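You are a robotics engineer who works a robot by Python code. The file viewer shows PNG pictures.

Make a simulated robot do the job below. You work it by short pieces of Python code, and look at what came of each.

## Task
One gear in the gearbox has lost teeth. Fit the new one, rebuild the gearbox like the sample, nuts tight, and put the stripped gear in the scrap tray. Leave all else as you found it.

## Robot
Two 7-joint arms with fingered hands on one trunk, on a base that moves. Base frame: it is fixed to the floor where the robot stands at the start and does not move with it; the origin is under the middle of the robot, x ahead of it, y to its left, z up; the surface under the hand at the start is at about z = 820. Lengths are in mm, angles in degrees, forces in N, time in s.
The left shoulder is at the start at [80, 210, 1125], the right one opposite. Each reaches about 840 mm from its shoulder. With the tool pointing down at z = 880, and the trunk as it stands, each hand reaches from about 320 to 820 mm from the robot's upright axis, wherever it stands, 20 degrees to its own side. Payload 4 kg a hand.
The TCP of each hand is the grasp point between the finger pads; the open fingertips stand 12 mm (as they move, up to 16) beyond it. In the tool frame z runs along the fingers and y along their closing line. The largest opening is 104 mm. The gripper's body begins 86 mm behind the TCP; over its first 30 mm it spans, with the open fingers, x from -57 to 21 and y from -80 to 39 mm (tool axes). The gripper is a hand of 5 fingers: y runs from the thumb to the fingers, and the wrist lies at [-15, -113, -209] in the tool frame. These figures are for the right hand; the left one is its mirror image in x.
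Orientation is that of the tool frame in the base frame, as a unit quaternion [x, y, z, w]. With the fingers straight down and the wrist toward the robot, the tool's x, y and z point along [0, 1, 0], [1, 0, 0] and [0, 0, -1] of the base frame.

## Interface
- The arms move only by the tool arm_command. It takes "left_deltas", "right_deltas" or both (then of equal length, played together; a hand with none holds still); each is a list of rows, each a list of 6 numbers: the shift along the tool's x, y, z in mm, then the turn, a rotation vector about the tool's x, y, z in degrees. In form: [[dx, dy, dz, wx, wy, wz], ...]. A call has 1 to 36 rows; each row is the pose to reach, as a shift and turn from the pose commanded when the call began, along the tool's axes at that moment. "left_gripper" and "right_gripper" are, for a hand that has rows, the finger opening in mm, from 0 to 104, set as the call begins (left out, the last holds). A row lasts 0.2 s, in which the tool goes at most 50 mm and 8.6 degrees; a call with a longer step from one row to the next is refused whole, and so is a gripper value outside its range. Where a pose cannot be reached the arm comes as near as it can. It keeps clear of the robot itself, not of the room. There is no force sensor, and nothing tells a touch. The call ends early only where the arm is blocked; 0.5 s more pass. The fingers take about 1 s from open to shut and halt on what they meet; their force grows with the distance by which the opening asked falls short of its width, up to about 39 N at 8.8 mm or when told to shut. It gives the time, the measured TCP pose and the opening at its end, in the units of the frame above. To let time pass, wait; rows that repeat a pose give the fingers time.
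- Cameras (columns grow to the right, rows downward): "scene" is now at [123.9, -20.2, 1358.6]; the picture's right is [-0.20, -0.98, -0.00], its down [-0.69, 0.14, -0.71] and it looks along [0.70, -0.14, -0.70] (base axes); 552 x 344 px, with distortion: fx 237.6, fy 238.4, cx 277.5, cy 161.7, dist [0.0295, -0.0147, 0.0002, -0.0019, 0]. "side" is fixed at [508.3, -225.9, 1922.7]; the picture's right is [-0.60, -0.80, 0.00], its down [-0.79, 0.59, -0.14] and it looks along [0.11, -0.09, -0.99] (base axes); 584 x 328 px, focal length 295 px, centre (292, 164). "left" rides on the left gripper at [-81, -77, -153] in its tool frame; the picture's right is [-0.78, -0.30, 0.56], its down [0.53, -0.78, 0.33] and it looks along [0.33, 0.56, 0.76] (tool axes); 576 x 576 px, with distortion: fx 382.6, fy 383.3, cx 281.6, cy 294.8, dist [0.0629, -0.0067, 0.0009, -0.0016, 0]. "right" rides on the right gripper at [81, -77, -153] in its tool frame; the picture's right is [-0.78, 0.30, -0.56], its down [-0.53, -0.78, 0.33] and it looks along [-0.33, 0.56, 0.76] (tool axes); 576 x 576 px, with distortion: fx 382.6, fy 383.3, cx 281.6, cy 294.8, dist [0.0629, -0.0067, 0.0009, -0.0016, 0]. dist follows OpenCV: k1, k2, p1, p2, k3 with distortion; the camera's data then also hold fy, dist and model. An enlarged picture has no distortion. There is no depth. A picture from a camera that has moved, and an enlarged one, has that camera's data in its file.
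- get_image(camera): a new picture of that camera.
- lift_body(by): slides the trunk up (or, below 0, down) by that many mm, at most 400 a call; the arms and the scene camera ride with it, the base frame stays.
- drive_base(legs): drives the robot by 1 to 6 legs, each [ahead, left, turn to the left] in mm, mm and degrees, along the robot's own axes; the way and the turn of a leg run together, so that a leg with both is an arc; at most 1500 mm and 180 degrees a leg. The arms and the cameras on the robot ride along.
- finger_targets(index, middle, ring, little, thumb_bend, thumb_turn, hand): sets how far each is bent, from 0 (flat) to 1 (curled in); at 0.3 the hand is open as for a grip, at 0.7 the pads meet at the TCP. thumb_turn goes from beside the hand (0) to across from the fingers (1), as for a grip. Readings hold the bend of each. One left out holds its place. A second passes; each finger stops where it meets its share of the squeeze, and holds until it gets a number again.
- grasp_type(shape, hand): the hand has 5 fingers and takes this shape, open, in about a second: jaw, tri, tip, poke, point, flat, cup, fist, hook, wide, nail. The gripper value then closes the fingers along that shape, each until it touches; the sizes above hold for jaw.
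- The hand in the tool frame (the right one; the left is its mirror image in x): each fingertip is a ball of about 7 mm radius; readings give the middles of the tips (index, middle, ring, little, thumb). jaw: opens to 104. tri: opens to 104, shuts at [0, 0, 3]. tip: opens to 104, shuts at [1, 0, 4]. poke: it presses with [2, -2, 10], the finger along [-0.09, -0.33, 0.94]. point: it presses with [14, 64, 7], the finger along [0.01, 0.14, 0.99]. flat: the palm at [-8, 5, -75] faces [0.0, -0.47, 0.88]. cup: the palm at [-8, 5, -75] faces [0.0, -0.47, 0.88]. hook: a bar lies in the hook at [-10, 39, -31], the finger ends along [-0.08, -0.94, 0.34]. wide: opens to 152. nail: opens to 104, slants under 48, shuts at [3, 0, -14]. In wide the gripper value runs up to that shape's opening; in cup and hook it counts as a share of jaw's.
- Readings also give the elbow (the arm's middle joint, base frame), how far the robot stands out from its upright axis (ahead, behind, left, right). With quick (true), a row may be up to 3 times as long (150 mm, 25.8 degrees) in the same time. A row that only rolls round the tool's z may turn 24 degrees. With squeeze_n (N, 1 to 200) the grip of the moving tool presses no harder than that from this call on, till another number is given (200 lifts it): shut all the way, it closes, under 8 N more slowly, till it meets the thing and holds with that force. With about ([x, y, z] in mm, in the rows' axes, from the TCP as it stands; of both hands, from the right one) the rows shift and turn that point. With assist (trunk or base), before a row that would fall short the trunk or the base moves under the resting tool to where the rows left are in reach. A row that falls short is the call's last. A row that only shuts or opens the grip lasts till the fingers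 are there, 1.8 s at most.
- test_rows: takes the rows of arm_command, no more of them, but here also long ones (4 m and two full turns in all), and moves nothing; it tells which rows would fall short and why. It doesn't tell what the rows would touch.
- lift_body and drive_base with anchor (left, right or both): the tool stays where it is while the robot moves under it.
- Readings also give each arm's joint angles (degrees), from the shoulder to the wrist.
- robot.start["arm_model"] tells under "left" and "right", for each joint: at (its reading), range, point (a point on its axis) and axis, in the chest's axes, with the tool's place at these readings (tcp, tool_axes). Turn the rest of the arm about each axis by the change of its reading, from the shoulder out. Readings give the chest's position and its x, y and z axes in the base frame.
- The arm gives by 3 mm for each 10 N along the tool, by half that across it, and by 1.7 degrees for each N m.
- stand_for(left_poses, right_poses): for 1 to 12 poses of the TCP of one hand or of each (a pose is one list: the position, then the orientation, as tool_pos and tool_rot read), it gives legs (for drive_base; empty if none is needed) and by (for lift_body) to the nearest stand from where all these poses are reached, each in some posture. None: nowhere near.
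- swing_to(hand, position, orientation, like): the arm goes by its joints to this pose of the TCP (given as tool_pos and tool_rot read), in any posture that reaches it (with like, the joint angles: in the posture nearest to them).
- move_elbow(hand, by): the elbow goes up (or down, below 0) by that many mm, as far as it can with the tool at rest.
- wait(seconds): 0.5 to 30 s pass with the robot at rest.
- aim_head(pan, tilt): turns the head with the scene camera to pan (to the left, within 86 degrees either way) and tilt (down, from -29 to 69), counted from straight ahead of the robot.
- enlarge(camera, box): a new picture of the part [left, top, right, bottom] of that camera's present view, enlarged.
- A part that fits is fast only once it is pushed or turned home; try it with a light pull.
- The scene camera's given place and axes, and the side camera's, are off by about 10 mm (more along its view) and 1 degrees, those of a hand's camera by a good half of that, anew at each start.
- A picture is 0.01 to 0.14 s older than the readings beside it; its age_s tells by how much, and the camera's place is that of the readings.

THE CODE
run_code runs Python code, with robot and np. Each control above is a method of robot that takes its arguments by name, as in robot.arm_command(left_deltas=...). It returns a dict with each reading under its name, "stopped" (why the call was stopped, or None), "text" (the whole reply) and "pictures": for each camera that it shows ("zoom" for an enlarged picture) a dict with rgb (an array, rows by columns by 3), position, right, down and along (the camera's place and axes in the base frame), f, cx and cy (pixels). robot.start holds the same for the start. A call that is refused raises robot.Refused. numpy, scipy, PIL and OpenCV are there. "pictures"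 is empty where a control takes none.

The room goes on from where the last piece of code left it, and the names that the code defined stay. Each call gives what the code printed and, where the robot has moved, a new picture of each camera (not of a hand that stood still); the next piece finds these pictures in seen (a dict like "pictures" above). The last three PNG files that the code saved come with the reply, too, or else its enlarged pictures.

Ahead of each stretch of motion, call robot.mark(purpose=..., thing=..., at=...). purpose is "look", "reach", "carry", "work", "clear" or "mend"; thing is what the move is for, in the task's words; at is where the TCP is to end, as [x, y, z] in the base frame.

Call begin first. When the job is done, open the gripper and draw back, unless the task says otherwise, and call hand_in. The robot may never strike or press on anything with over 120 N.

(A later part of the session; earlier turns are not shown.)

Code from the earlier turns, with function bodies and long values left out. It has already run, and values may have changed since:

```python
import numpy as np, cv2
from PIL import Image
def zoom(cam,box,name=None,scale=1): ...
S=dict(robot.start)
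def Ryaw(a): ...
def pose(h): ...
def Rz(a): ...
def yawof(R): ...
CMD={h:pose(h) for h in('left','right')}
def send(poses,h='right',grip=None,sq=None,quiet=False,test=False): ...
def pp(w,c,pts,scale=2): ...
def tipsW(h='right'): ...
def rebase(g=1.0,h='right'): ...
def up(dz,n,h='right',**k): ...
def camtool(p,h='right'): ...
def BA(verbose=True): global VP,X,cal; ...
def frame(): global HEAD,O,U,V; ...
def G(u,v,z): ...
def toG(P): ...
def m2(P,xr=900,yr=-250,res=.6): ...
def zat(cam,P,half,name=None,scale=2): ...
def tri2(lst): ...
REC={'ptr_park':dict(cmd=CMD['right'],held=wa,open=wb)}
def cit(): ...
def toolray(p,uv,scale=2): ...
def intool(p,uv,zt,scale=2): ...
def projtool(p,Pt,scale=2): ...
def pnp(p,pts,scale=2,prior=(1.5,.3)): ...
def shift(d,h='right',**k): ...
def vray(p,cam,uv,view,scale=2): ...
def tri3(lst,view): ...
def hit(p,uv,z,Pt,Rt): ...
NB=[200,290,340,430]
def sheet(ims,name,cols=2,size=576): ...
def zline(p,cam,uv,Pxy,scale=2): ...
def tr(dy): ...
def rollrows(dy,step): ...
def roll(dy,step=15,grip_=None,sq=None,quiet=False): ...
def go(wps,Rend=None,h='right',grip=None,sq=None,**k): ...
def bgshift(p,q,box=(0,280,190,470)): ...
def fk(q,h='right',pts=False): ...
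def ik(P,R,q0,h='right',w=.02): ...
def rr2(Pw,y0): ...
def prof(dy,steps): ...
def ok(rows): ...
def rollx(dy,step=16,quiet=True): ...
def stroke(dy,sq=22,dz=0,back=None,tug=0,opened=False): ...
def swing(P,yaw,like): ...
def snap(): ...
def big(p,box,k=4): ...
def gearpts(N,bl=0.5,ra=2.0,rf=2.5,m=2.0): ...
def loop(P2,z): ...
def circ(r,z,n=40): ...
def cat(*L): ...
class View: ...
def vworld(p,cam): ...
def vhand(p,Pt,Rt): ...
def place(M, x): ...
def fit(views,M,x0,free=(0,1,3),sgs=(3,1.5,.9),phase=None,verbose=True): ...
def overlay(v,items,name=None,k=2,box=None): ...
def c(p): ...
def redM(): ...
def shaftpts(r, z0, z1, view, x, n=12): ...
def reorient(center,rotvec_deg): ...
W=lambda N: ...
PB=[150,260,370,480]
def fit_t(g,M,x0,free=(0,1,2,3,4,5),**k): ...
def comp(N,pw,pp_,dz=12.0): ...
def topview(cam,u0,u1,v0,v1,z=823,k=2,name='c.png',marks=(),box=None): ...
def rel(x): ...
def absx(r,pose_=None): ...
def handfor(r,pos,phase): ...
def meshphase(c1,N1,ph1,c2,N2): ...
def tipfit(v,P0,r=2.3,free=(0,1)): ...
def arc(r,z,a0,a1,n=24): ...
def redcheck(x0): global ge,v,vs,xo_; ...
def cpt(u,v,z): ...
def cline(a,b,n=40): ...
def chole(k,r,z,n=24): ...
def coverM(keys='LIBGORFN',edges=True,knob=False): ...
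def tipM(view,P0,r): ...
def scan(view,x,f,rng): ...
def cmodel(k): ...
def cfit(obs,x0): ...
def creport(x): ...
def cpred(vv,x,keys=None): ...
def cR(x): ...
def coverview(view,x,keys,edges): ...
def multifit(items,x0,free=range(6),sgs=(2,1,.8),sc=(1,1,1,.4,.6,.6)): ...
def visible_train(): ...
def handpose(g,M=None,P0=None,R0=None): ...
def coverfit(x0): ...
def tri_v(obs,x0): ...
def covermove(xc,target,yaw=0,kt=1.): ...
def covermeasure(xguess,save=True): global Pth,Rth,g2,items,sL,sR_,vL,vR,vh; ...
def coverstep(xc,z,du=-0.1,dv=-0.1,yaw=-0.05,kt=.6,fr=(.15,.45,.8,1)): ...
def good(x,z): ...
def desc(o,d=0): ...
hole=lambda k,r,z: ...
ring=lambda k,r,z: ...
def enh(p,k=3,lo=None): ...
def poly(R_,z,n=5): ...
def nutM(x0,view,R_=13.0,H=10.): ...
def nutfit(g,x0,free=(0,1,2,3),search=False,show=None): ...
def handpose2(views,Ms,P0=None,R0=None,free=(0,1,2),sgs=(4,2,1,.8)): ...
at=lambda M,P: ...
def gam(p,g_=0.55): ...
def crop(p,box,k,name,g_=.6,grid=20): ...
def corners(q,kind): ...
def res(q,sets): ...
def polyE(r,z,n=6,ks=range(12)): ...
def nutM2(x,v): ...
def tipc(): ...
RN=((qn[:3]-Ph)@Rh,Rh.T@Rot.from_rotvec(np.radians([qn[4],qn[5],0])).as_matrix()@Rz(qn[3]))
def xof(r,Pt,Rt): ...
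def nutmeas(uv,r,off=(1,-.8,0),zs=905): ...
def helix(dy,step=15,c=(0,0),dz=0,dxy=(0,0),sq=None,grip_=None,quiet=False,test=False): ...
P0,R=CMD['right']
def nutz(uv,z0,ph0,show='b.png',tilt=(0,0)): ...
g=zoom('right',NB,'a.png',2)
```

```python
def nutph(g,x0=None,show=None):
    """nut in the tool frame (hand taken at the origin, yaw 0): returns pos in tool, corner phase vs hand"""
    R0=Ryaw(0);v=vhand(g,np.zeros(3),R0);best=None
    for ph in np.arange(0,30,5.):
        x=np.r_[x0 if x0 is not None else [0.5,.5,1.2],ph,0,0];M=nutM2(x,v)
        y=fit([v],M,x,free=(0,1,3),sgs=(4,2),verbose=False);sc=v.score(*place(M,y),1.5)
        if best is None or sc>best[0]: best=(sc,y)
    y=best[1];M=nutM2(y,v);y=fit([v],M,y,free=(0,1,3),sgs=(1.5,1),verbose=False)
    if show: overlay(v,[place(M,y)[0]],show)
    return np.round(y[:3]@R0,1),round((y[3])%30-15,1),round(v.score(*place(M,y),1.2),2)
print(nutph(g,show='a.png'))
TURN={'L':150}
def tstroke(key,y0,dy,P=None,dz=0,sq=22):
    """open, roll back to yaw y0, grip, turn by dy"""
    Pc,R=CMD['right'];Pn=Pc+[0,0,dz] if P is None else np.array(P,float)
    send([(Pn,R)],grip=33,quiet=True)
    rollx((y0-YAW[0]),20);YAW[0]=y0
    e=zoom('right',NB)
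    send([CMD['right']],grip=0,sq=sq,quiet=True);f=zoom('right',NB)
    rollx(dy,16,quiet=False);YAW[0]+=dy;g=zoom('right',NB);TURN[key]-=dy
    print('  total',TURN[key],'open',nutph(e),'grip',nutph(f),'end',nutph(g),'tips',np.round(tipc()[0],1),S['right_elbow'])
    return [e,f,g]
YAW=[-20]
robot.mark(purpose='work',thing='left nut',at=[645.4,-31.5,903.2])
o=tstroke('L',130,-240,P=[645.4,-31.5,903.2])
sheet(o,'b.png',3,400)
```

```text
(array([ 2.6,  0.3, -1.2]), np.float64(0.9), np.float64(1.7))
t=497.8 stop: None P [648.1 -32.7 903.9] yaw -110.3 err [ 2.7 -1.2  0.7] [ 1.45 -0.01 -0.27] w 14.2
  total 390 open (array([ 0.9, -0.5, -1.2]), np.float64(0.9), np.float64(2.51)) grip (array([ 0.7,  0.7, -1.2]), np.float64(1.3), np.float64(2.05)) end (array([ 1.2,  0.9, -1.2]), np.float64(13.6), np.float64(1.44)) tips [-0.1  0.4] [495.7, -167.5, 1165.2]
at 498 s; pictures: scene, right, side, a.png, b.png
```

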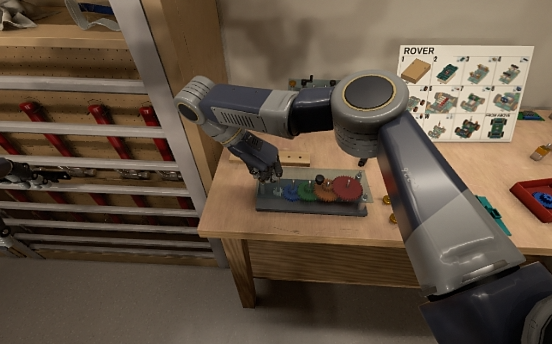

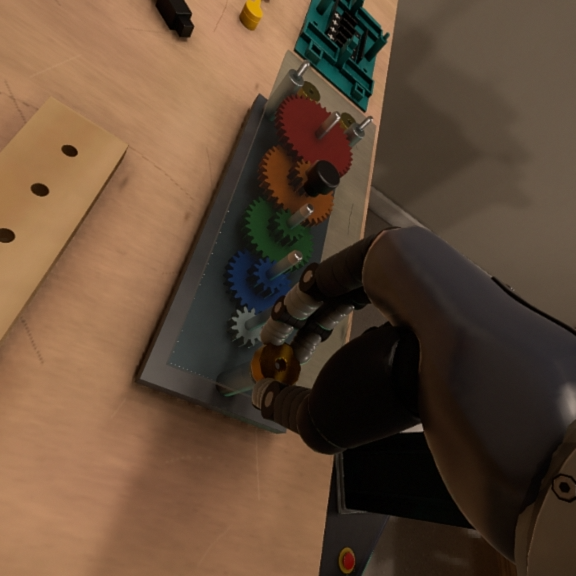

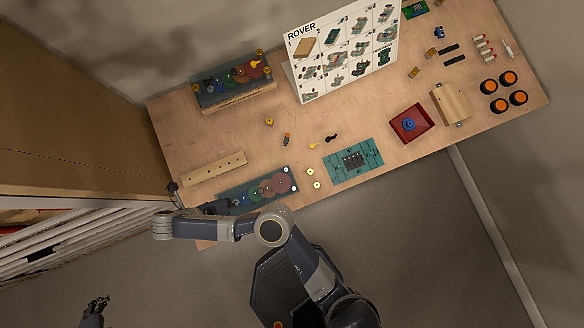

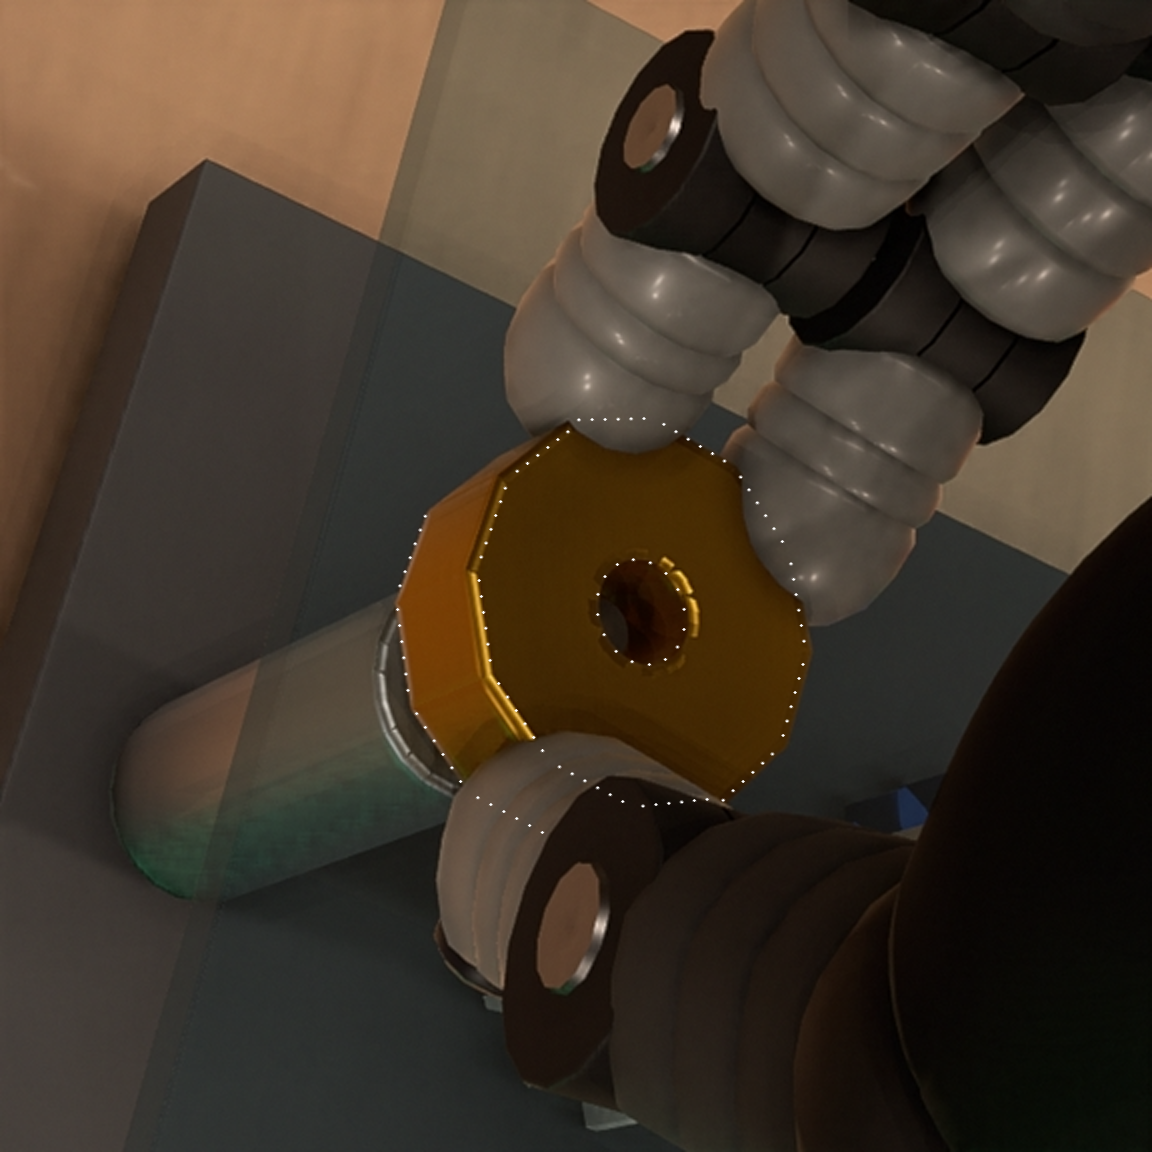

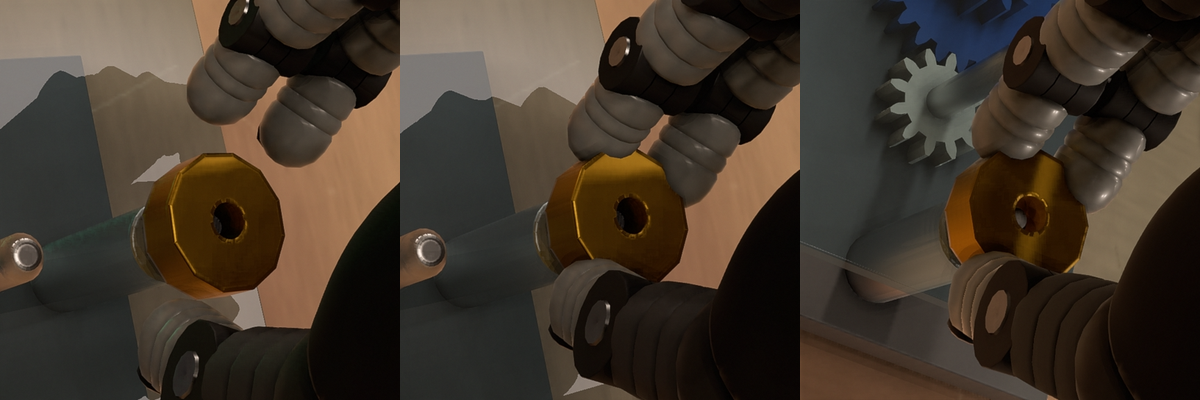

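```python
y=nutz((0,0),904.5,25);print(nutph(o[2],show='a.png'));print(S['right_fingertips'],S['right_joint angles'])
Image.fromarray(np.hstack([gam(cv2.resize(p['rgb'][200:420,180:420],None,fx=2.4,fy=2.4,interpolation=cv2.INTER_CUBIC)) for p in(o[1],o[2])])).save('c.png')
```

```text
scene: nut top z 904.42 phase 29.5 score 1.07
(array([ 1.2,  0.9, -1.2]), np.float64(13.6), np.float64(1.44))
[[9.6, 14.1, 4.6], [-10.1, 13.9, 2.9], [-25.1, -3.8, -66.3], [-36.8, -4.2, -71.4], [0.6, -16.4, 3.6]] [-6.5, 97.7, -109.3, 46.8, 96.0, -115.2, 158.9]
at 498 s; pictures: b.png, a.png, c.png
```

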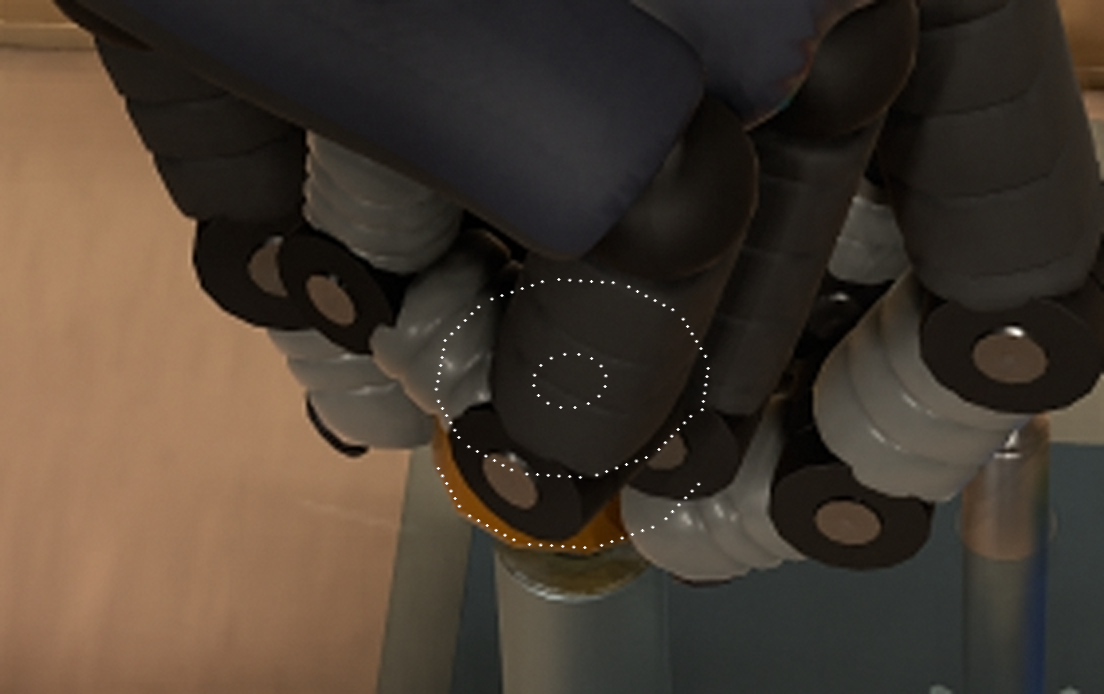

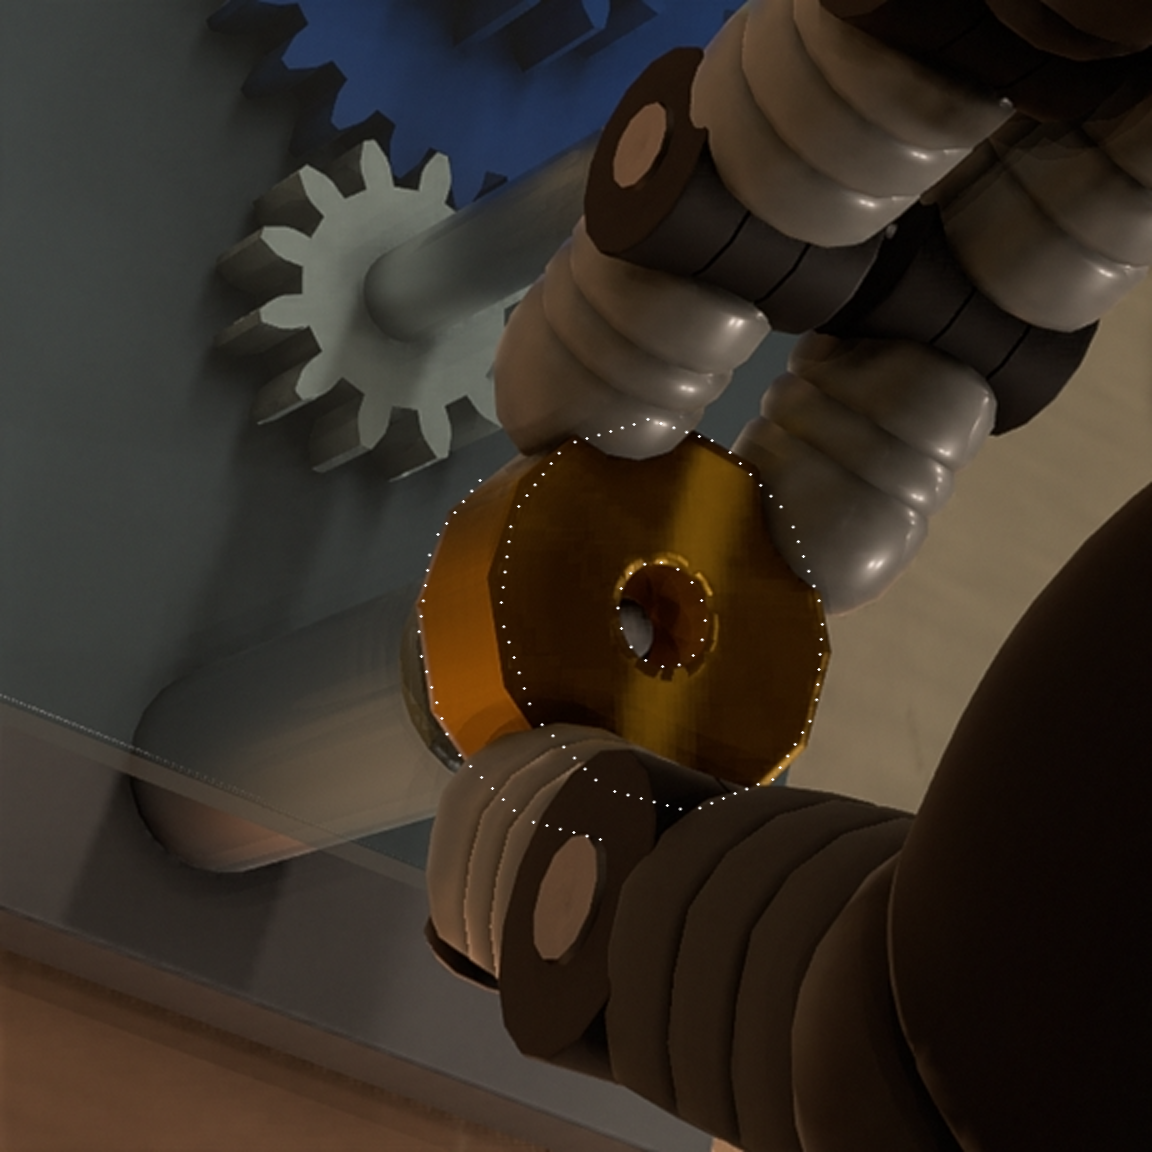

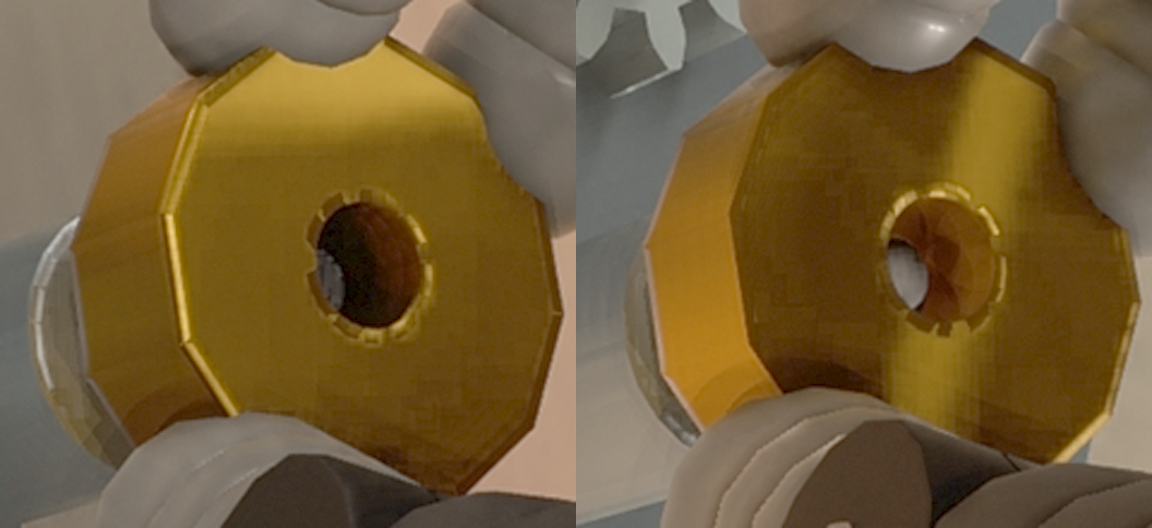

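```python
def gview(g,g_=.5):
    h=dict(g);h['rgb']=gam(g,g_);return h
def nutph(g,x0=None,show=None):
    R0=Ryaw(0);v=vhand(gview(g),np.zeros(3),R0);best=None
    x=np.r_[x0 if x0 is not None else [0.5,.5,1.2],15,0,0];x=fit([v],nutM2(x,v),x,free=(0,1),sgs=(5,3),verbose=False)
    for ph in np.arange(0,30,5.):
        x[3]=ph;M=nutM2(x,v)
        y=fit([v],M,x,free=(0,1,2,3),sgs=(2,1),verbose=False);sc=v.score(*place(M,y),1.)
        if best is None or sc>best[0]: best=(sc,y,M)
    sc,y,M=best
    if show: overlay(v,[place(M,y)[0]],show)
    return [float(a) for a in np.round(y[:3]@R0,1)],float(round((y[3])%30-15,1)),float(round(sc,2))
print([nutph(p) for p in o])
def csheet(ps,name,cols=3,size=384):
    sheet([gam(p['rgb'][190:430,170:430]) for p in ps],name,cols,size)
allp=[]
for k in range(4):
    o=tstroke('L',130,-240,dz=-.67);allp+=o
csheet(allp,'b.png')
```

```text
[([0.7, -0.2, -0.7], 0.8, 2.6), ([0.6, 0.7, -1.1], 1.4, 2.06), ([0.6, 1.5, -0.1], 8.9, 1.58)]
t=507.2 stop: None P [648.3 -34.  903.2] yaw -110.3 err [ 2.9  -2.5   0.67] [ 1.6   0.19 -0.27] w 14.1
  total 630 open ([1.1, -0.1, -0.3], 2.1, 2.59) grip ([0.2, 0.1, -0.8], 1.7, 2.18) end ([0.6, -0.3, -1.6], 8.2, 1.62) tips [-1.9 -0.8] [490.1, -161.1, 1179.7]
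t=517.4 stop: None P [647.8 -32.5 902. ] yaw -110.0 err [ 2.4  -1.    0.14] [ 1.48  0.22 -0.02] w 14.8
  total 870 open ([0.1, -0.3, -1.3], 7.9, 2.65) grip ([-0.1, 0.7, -1.8], 5.4, 2.2) end ([0.6, 1.3, 0.1], 7.0, 1.72) tips [ 1. -1.] [490.7, -157.8, 1177.7]
t=527.2 stop: None P [647.7 -33.1 900.9] yaw -110.0 err [ 2.3  -1.6  -0.29] [ 1.37  0.24 -0.03] w 13.5
  total 1110 open ([0.7, -0.6, -1.2], 8.3, 2.55) grip ([0.2, -0.4, -1.0], 8.0, 2.39) end ([1.7, 0.0, -1.7], 4.3, 1.62) tips [-0.5 -0.7] [490.0, -162.1, 1176.8]
t=537.1 stop: None P [648.7 -35.2 900.3] yaw -110.3 err [ 3.3  -3.7  -0.22] [ 1.87  0.38 -0.27] w 13.8
  total 1350 open ([0.3, -0.4, -0.9], 5.0, 2.53) grip ([-0.2, -0.2, -0.3], 5.7, 2.12) end ([-0.8, 0.4, 0.4], 8.5, 1.61) tips [-1.9 -1.8] [492.1, -163.6, 1174.2]
at 537 s; pictures: scene, side, b.png
```

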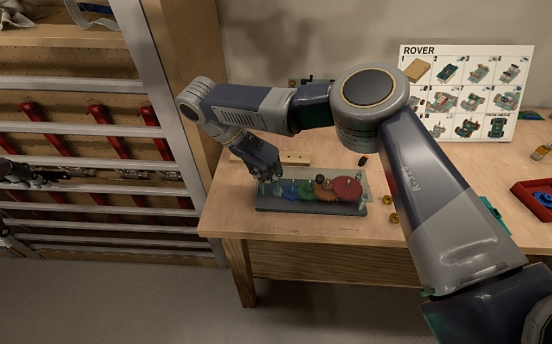

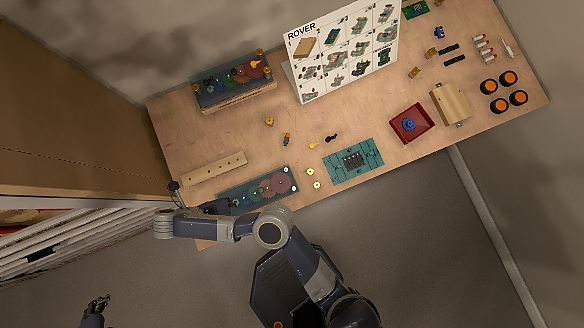

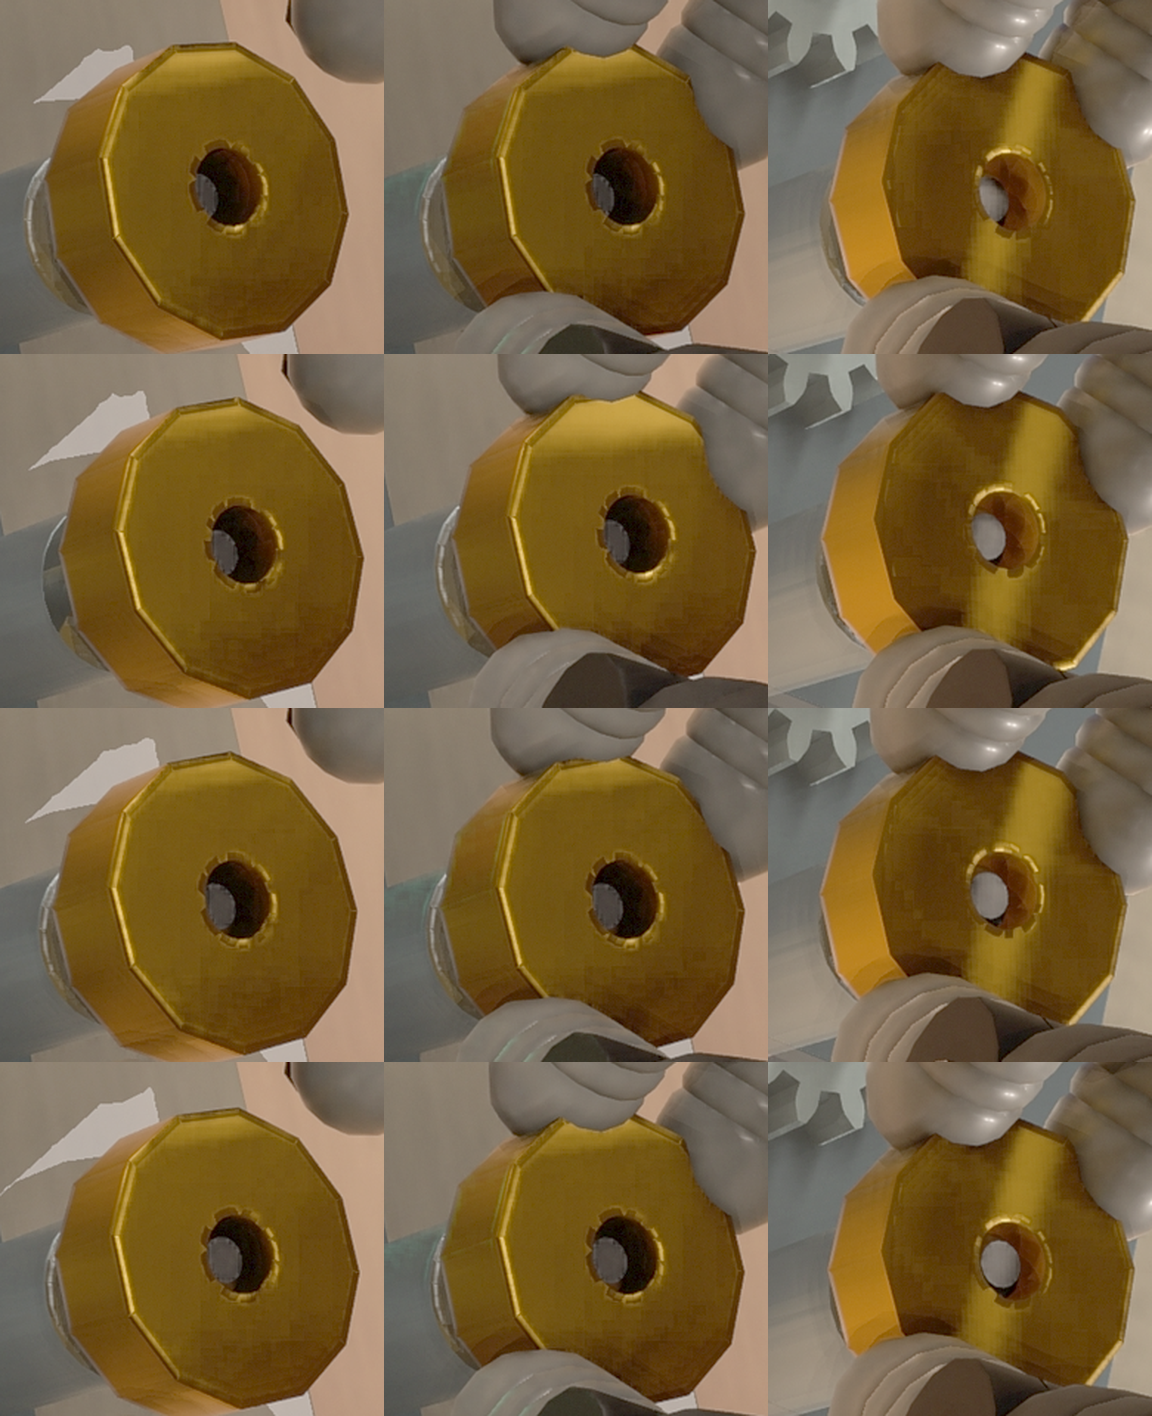

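```python
def regrip(y0,dz=0,sq=22,P=None):
    Pc,R=CMD['right'];Pn=Pc+[0,0,dz] if P is None else np.array(P,float)
    send([(Pn,R)],grip=33,quiet=True)
    rollx((y0-YAW[0]),20);YAW[0]=y0
    e=zoom('right',NB)
    send([CMD['right']],grip=0,sq=sq,quiet=True);f=zoom('right',NB)
    print('  open',nutph(e),'grip',nutph(f),'w',S['right_gripper_width']);return [e,f]
def part(key,dy,step=15):
    roll(dy,step);YAW[0]+=dy;TURN[key]-=dy;g=zoom('right',NB);r=nutph(g)
    print('  total',TURN[key],r,[S['right_fingertips'][i] for i in(0,1,4)]);return g,r
o=regrip(125,dz=-.5);ph0=nutph(o[1])[1]
for dy in(-105,-105):
    g,r=part('L',dy);o.append(g)
    if abs((r[1]-ph0+15)%30-15)>6: break
csheet(o,'b.png',2,500)
```

```text
open ([-0.0, -0.4, -0.1], 13.2, 2.68) grip ([-0.2, 0.8, -1.0], -13.8, 1.98) w 15.2
t=545.4 stop: None P [647.6 -30.9 901.5] yaw 19.9 err [2.2  0.6  1.48] [ 0.03 -1.12 -0.06] w 14.7
  total 1455 ([-0.6, 0.4, -1.5], -2.8, 1.81) [[8.2, 13.0, 3.6], [-8.2, 14.5, 4.0], [-0.9, -17.0, 2.6]]
at 545 s; pictures: scene, right, side, b.png
```

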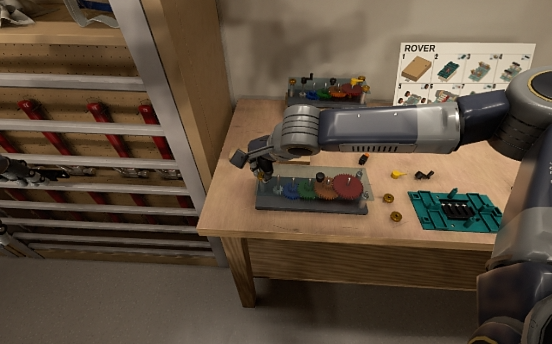

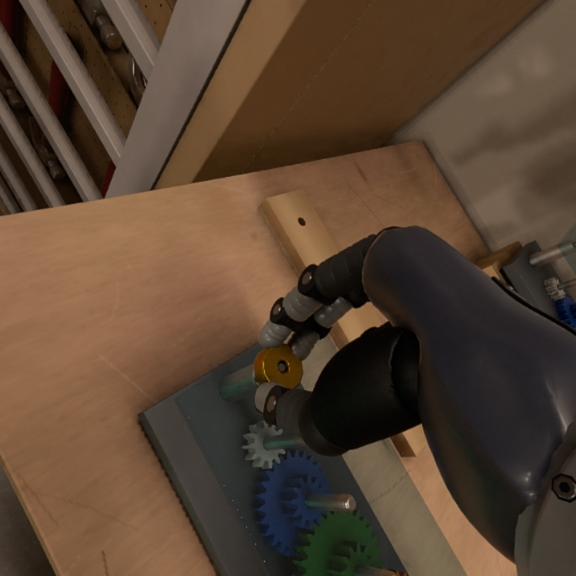

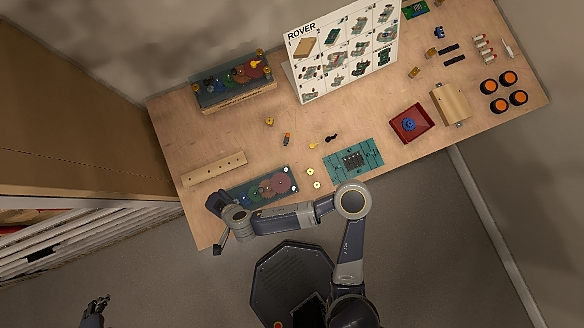

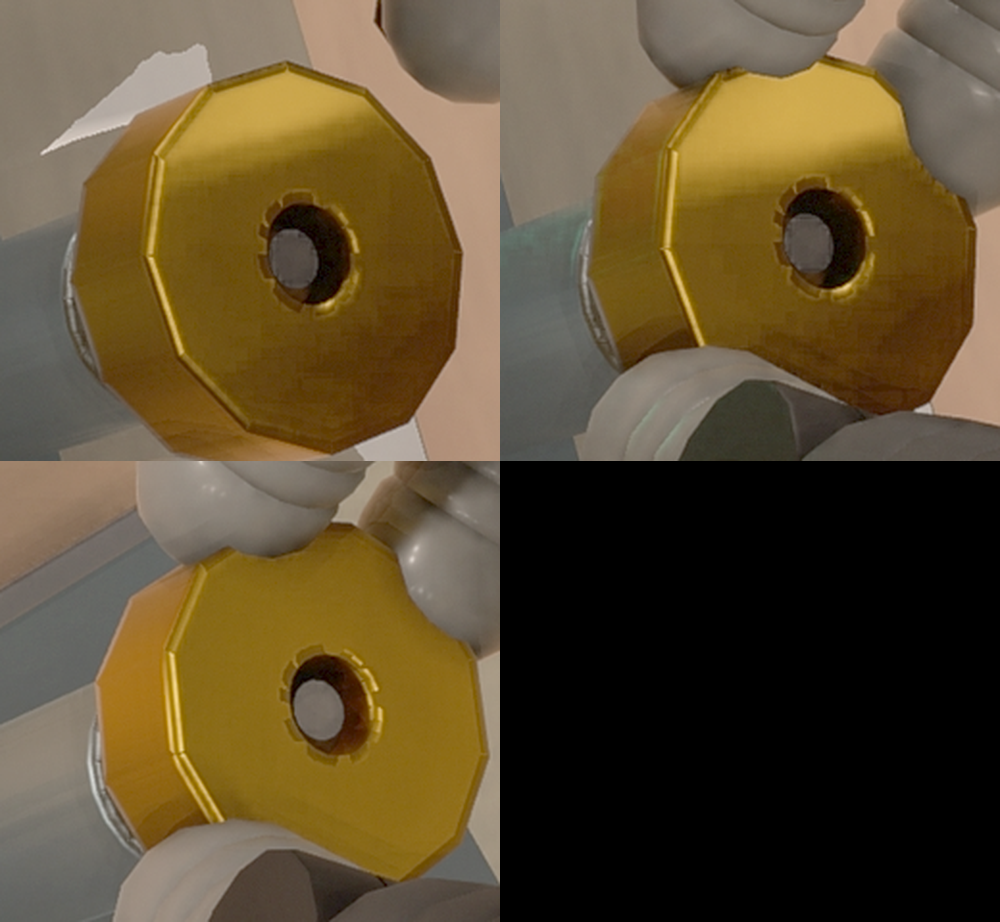

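```python
g,r=part('L',-45);o.append(g);csheet(o[1:],'b.png',3,384);print(list(REC.keys()))
```

```text
t=546.7 stop: None P [647.5 -31.9 900.7] yaw -24.9 err [ 2.1  -0.4   0.68] [-0.06 -0.29  0.09] w 14.9
  total 1500 ([-0.4, -0.3, -2.6], 1.1, 1.66) [[9.0, 12.2, 3.9], [-9.2, 15.8, 3.9], [-0.9, -17.0, 2.6]]
['ptr_park', 'crank_grip', 'crank_park', 'newgear', 'nutL0', 'nutL_held', 'nutL_park', 'nutF_park', 'nutN_park', 'cover_in_place', 'cover_grip', 'cover_park', 'phase0', 'red_pick', 'red_park', 'phase1', 'or_pick', 'or_park', 'gr_pick', 'gr_park', 'bl_pick', 'bare', 'bare1', 'bare2', 'ng_scene', 'crank_v', 'blue_set', 'green_set', 'orange_set', 'red_set', 'train', 'train1', 'train2']
at 547 s; pictures: scene, right, side, b.png
```

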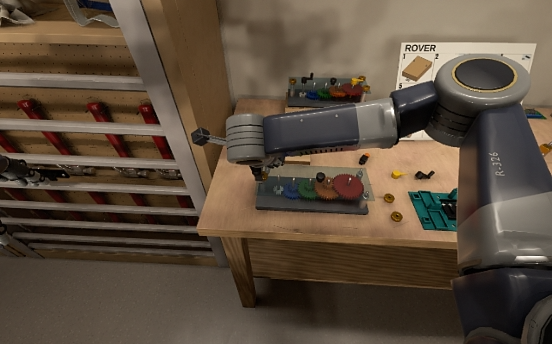

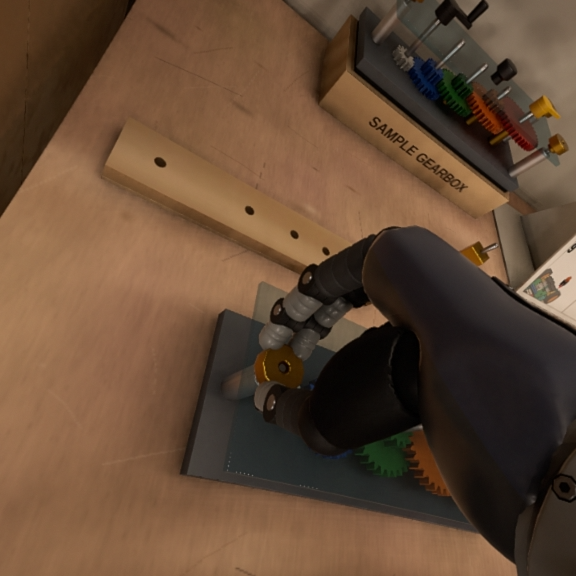

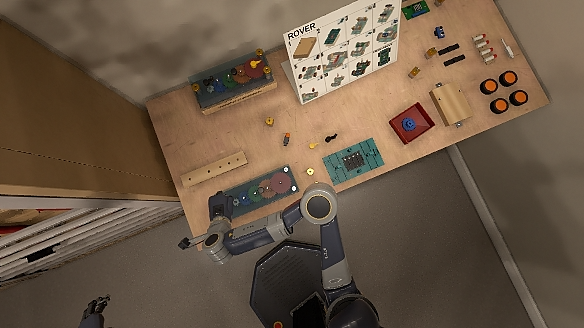

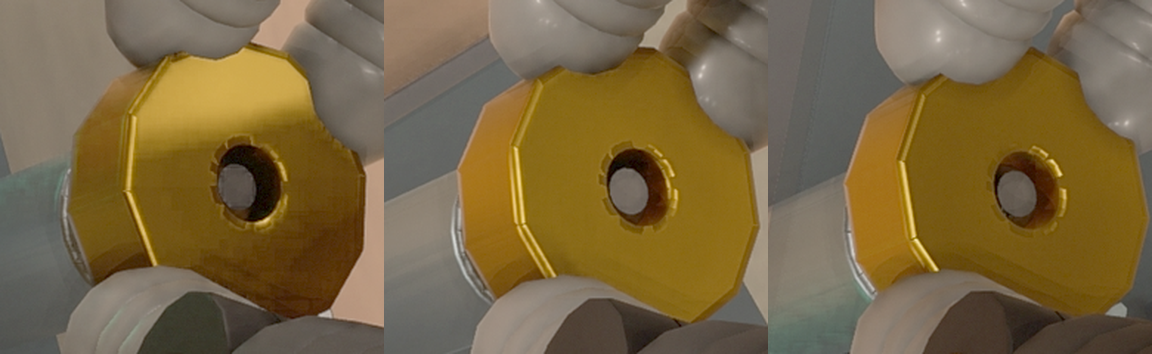

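```python
print(desc(REC['nutL0']) if 'desc' in globals() else type(REC['nutL0']))
g,r=part('L',-75);o.append(g)
r0=REC['nutL0']
ims=[r0] if isinstance(r0,dict) and 'rgb' in r0 else ([v for v in r0.values() if isinstance(v,dict) and 'rgb' in v] if isinstance(r0,dict) else [v for v in r0 if isinstance(v,dict) and 'rgb' in v])
sheet([gam(i) for i in ims]+[gam(g)],'b.png',2,576)
```

```text
pic
t=548.3 stop: None P [649.6 -33.2 901. ] yaw -99.5 err [ 4.2  -1.7   0.98] [1.34 0.18 0.49] w 14.0
  total 1575 ([-2.2, 1.6, 0.4], -4.9, 1.79) [[9.4, 10.1, 1.9], [-8.0, 15.5, 5.3], [-4.6, -15.4, 2.1]]
at 548 s; pictures: scene, right, side, b.png
```

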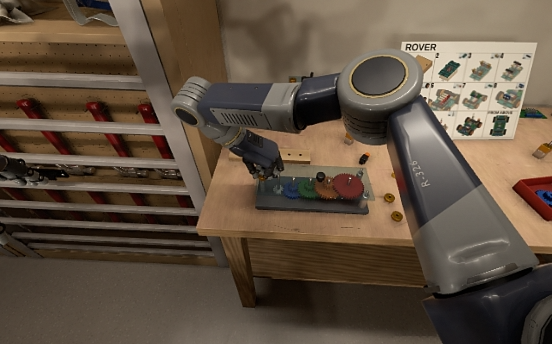

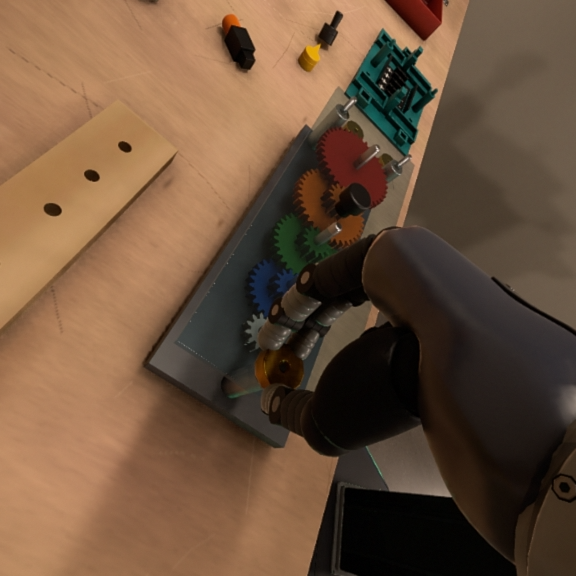

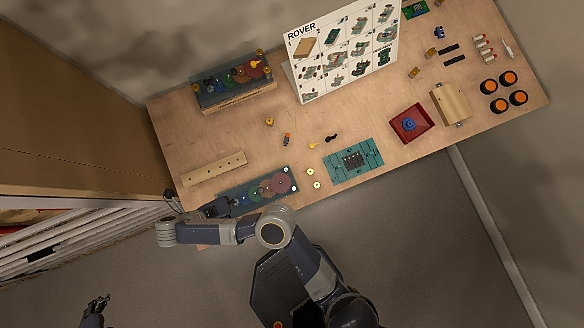

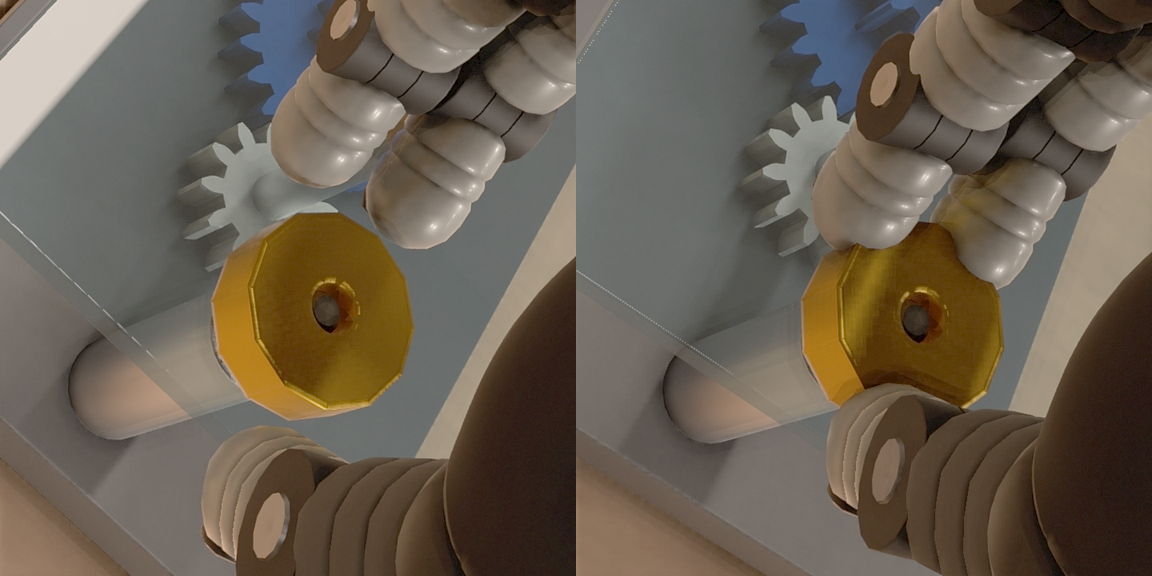

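```python
def absph(g): 
    r=nutph(g);return round((r[1]+yawof(pose('right')[1]))%30,1),r
print('orig',nutph(REC['nutL0']))
print('before release',absph(g))
send([CMD['right']],grip=33,quiet=True);e=zoom('right',NB);a0,r0_=absph(e);print('open',a0,r0_)
y0=a0-30 if a0>5 else a0
print('next yaw',y0)
rollx(y0-YAW[0],20);YAW[0]=y0
e=zoom('right',NB);print('open',absph(e))
send([CMD['right']],grip=0,sq=30,quiet=True);f=zoom('right',NB);print('grip',absph(f),[S['right_fingertips'][i] for i in(0,1,4)])
g,r=part('L',-45,10);print('end',absph(g))
csheet([e,f,g],'b.png',3,384)
```

```text
orig ([-0.7, 2.5, 2.0], 0.8, 2.27)
before release (np.float64(15.6), ([-2.2, 1.6, 0.4], -4.9, 1.79))
open 15.1 ([3.1, 0.5, -3.0], -5.1, 2.3)
next yaw -14.9
open (np.float64(16.7), ([1.0, 1.2, -1.8], 1.2, 2.29))
grip (np.float64(15.4), ([0.9, 1.0, -2.3], 0.2, 1.86)) [[8.7, 15.5, 3.7], [-9.4, 14.9, 4.1], [0.0, -16.8, 2.6]]
t=554.2 stop: None P [649.6 -31.2 898.7] yaw -59.5 err [ 4.2   0.3  -1.32] [0.75 0.14 0.4 ] w 11.6
  total 1620 ([-1.0, 1.1, -4.0], 14.2, 1.9) [[10.3, 9.5, 3.1], [-11.1, 16.4, 3.4], [-9.3, -13.9, 1.2]]
end (np.float64(14.7), ([-1.0, 1.1, -4.0], 14.2, 1.9))
at 554 s; pictures: scene, right, side, b.png
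```

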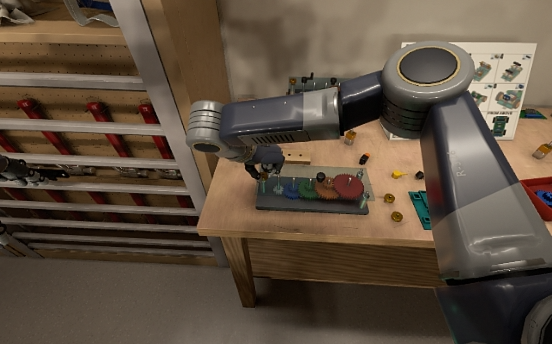

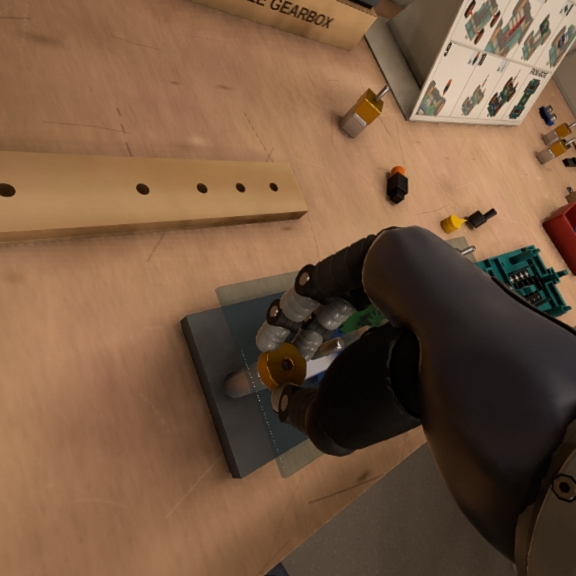

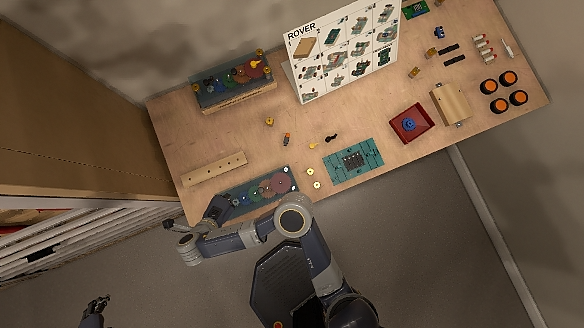

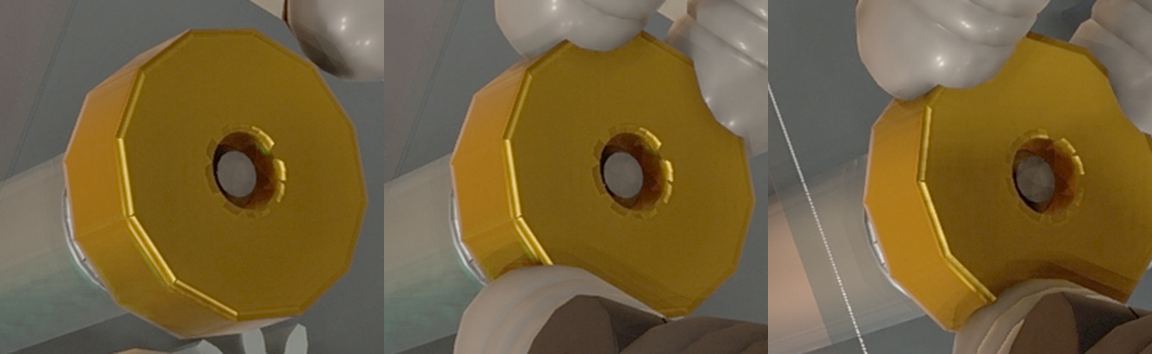

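```python
P=CMD['right'][0]
robot.mark(purpose='clear',thing='left nut',at=[float(a) for a in P+[0,0,20]])
send([CMD['right']],grip=36,sq=18,quiet=True);e=zoom('right',NB);print('open',absph(e))
T=np.array([564.4,-357.3,858])
robot.mark(purpose='reach',thing='far right nut',at=[564.4,-357.3,834])
go([P+[0,0,45],[T[0],T[1],945],T],10,rs=(.1,.8))
print(S['right_joint angles'],S['right_elbow'])
g=zoom('right',PB,'a.png',2);s=zat('scene',G(290,0,860),50,'b.png',2)
```

```text
open (np.float64(15.8), ([2.1, 0.0, -2.6], -14.2, 2.35))
t=560.1 stop: None P [ 565.3 -356.9  854.4] yaw 9.9 err [ 0.9  0.4 -3.6] [ 1.    0.66 -0.1 ] w 37.1
[91.7, 79.5, -91.4, 103.2, 79.4, -54.4, 1.9] [165.0, -474.6, 1055.8]
at 560 s; pictures: scene, right, side, a.png, b.png
```

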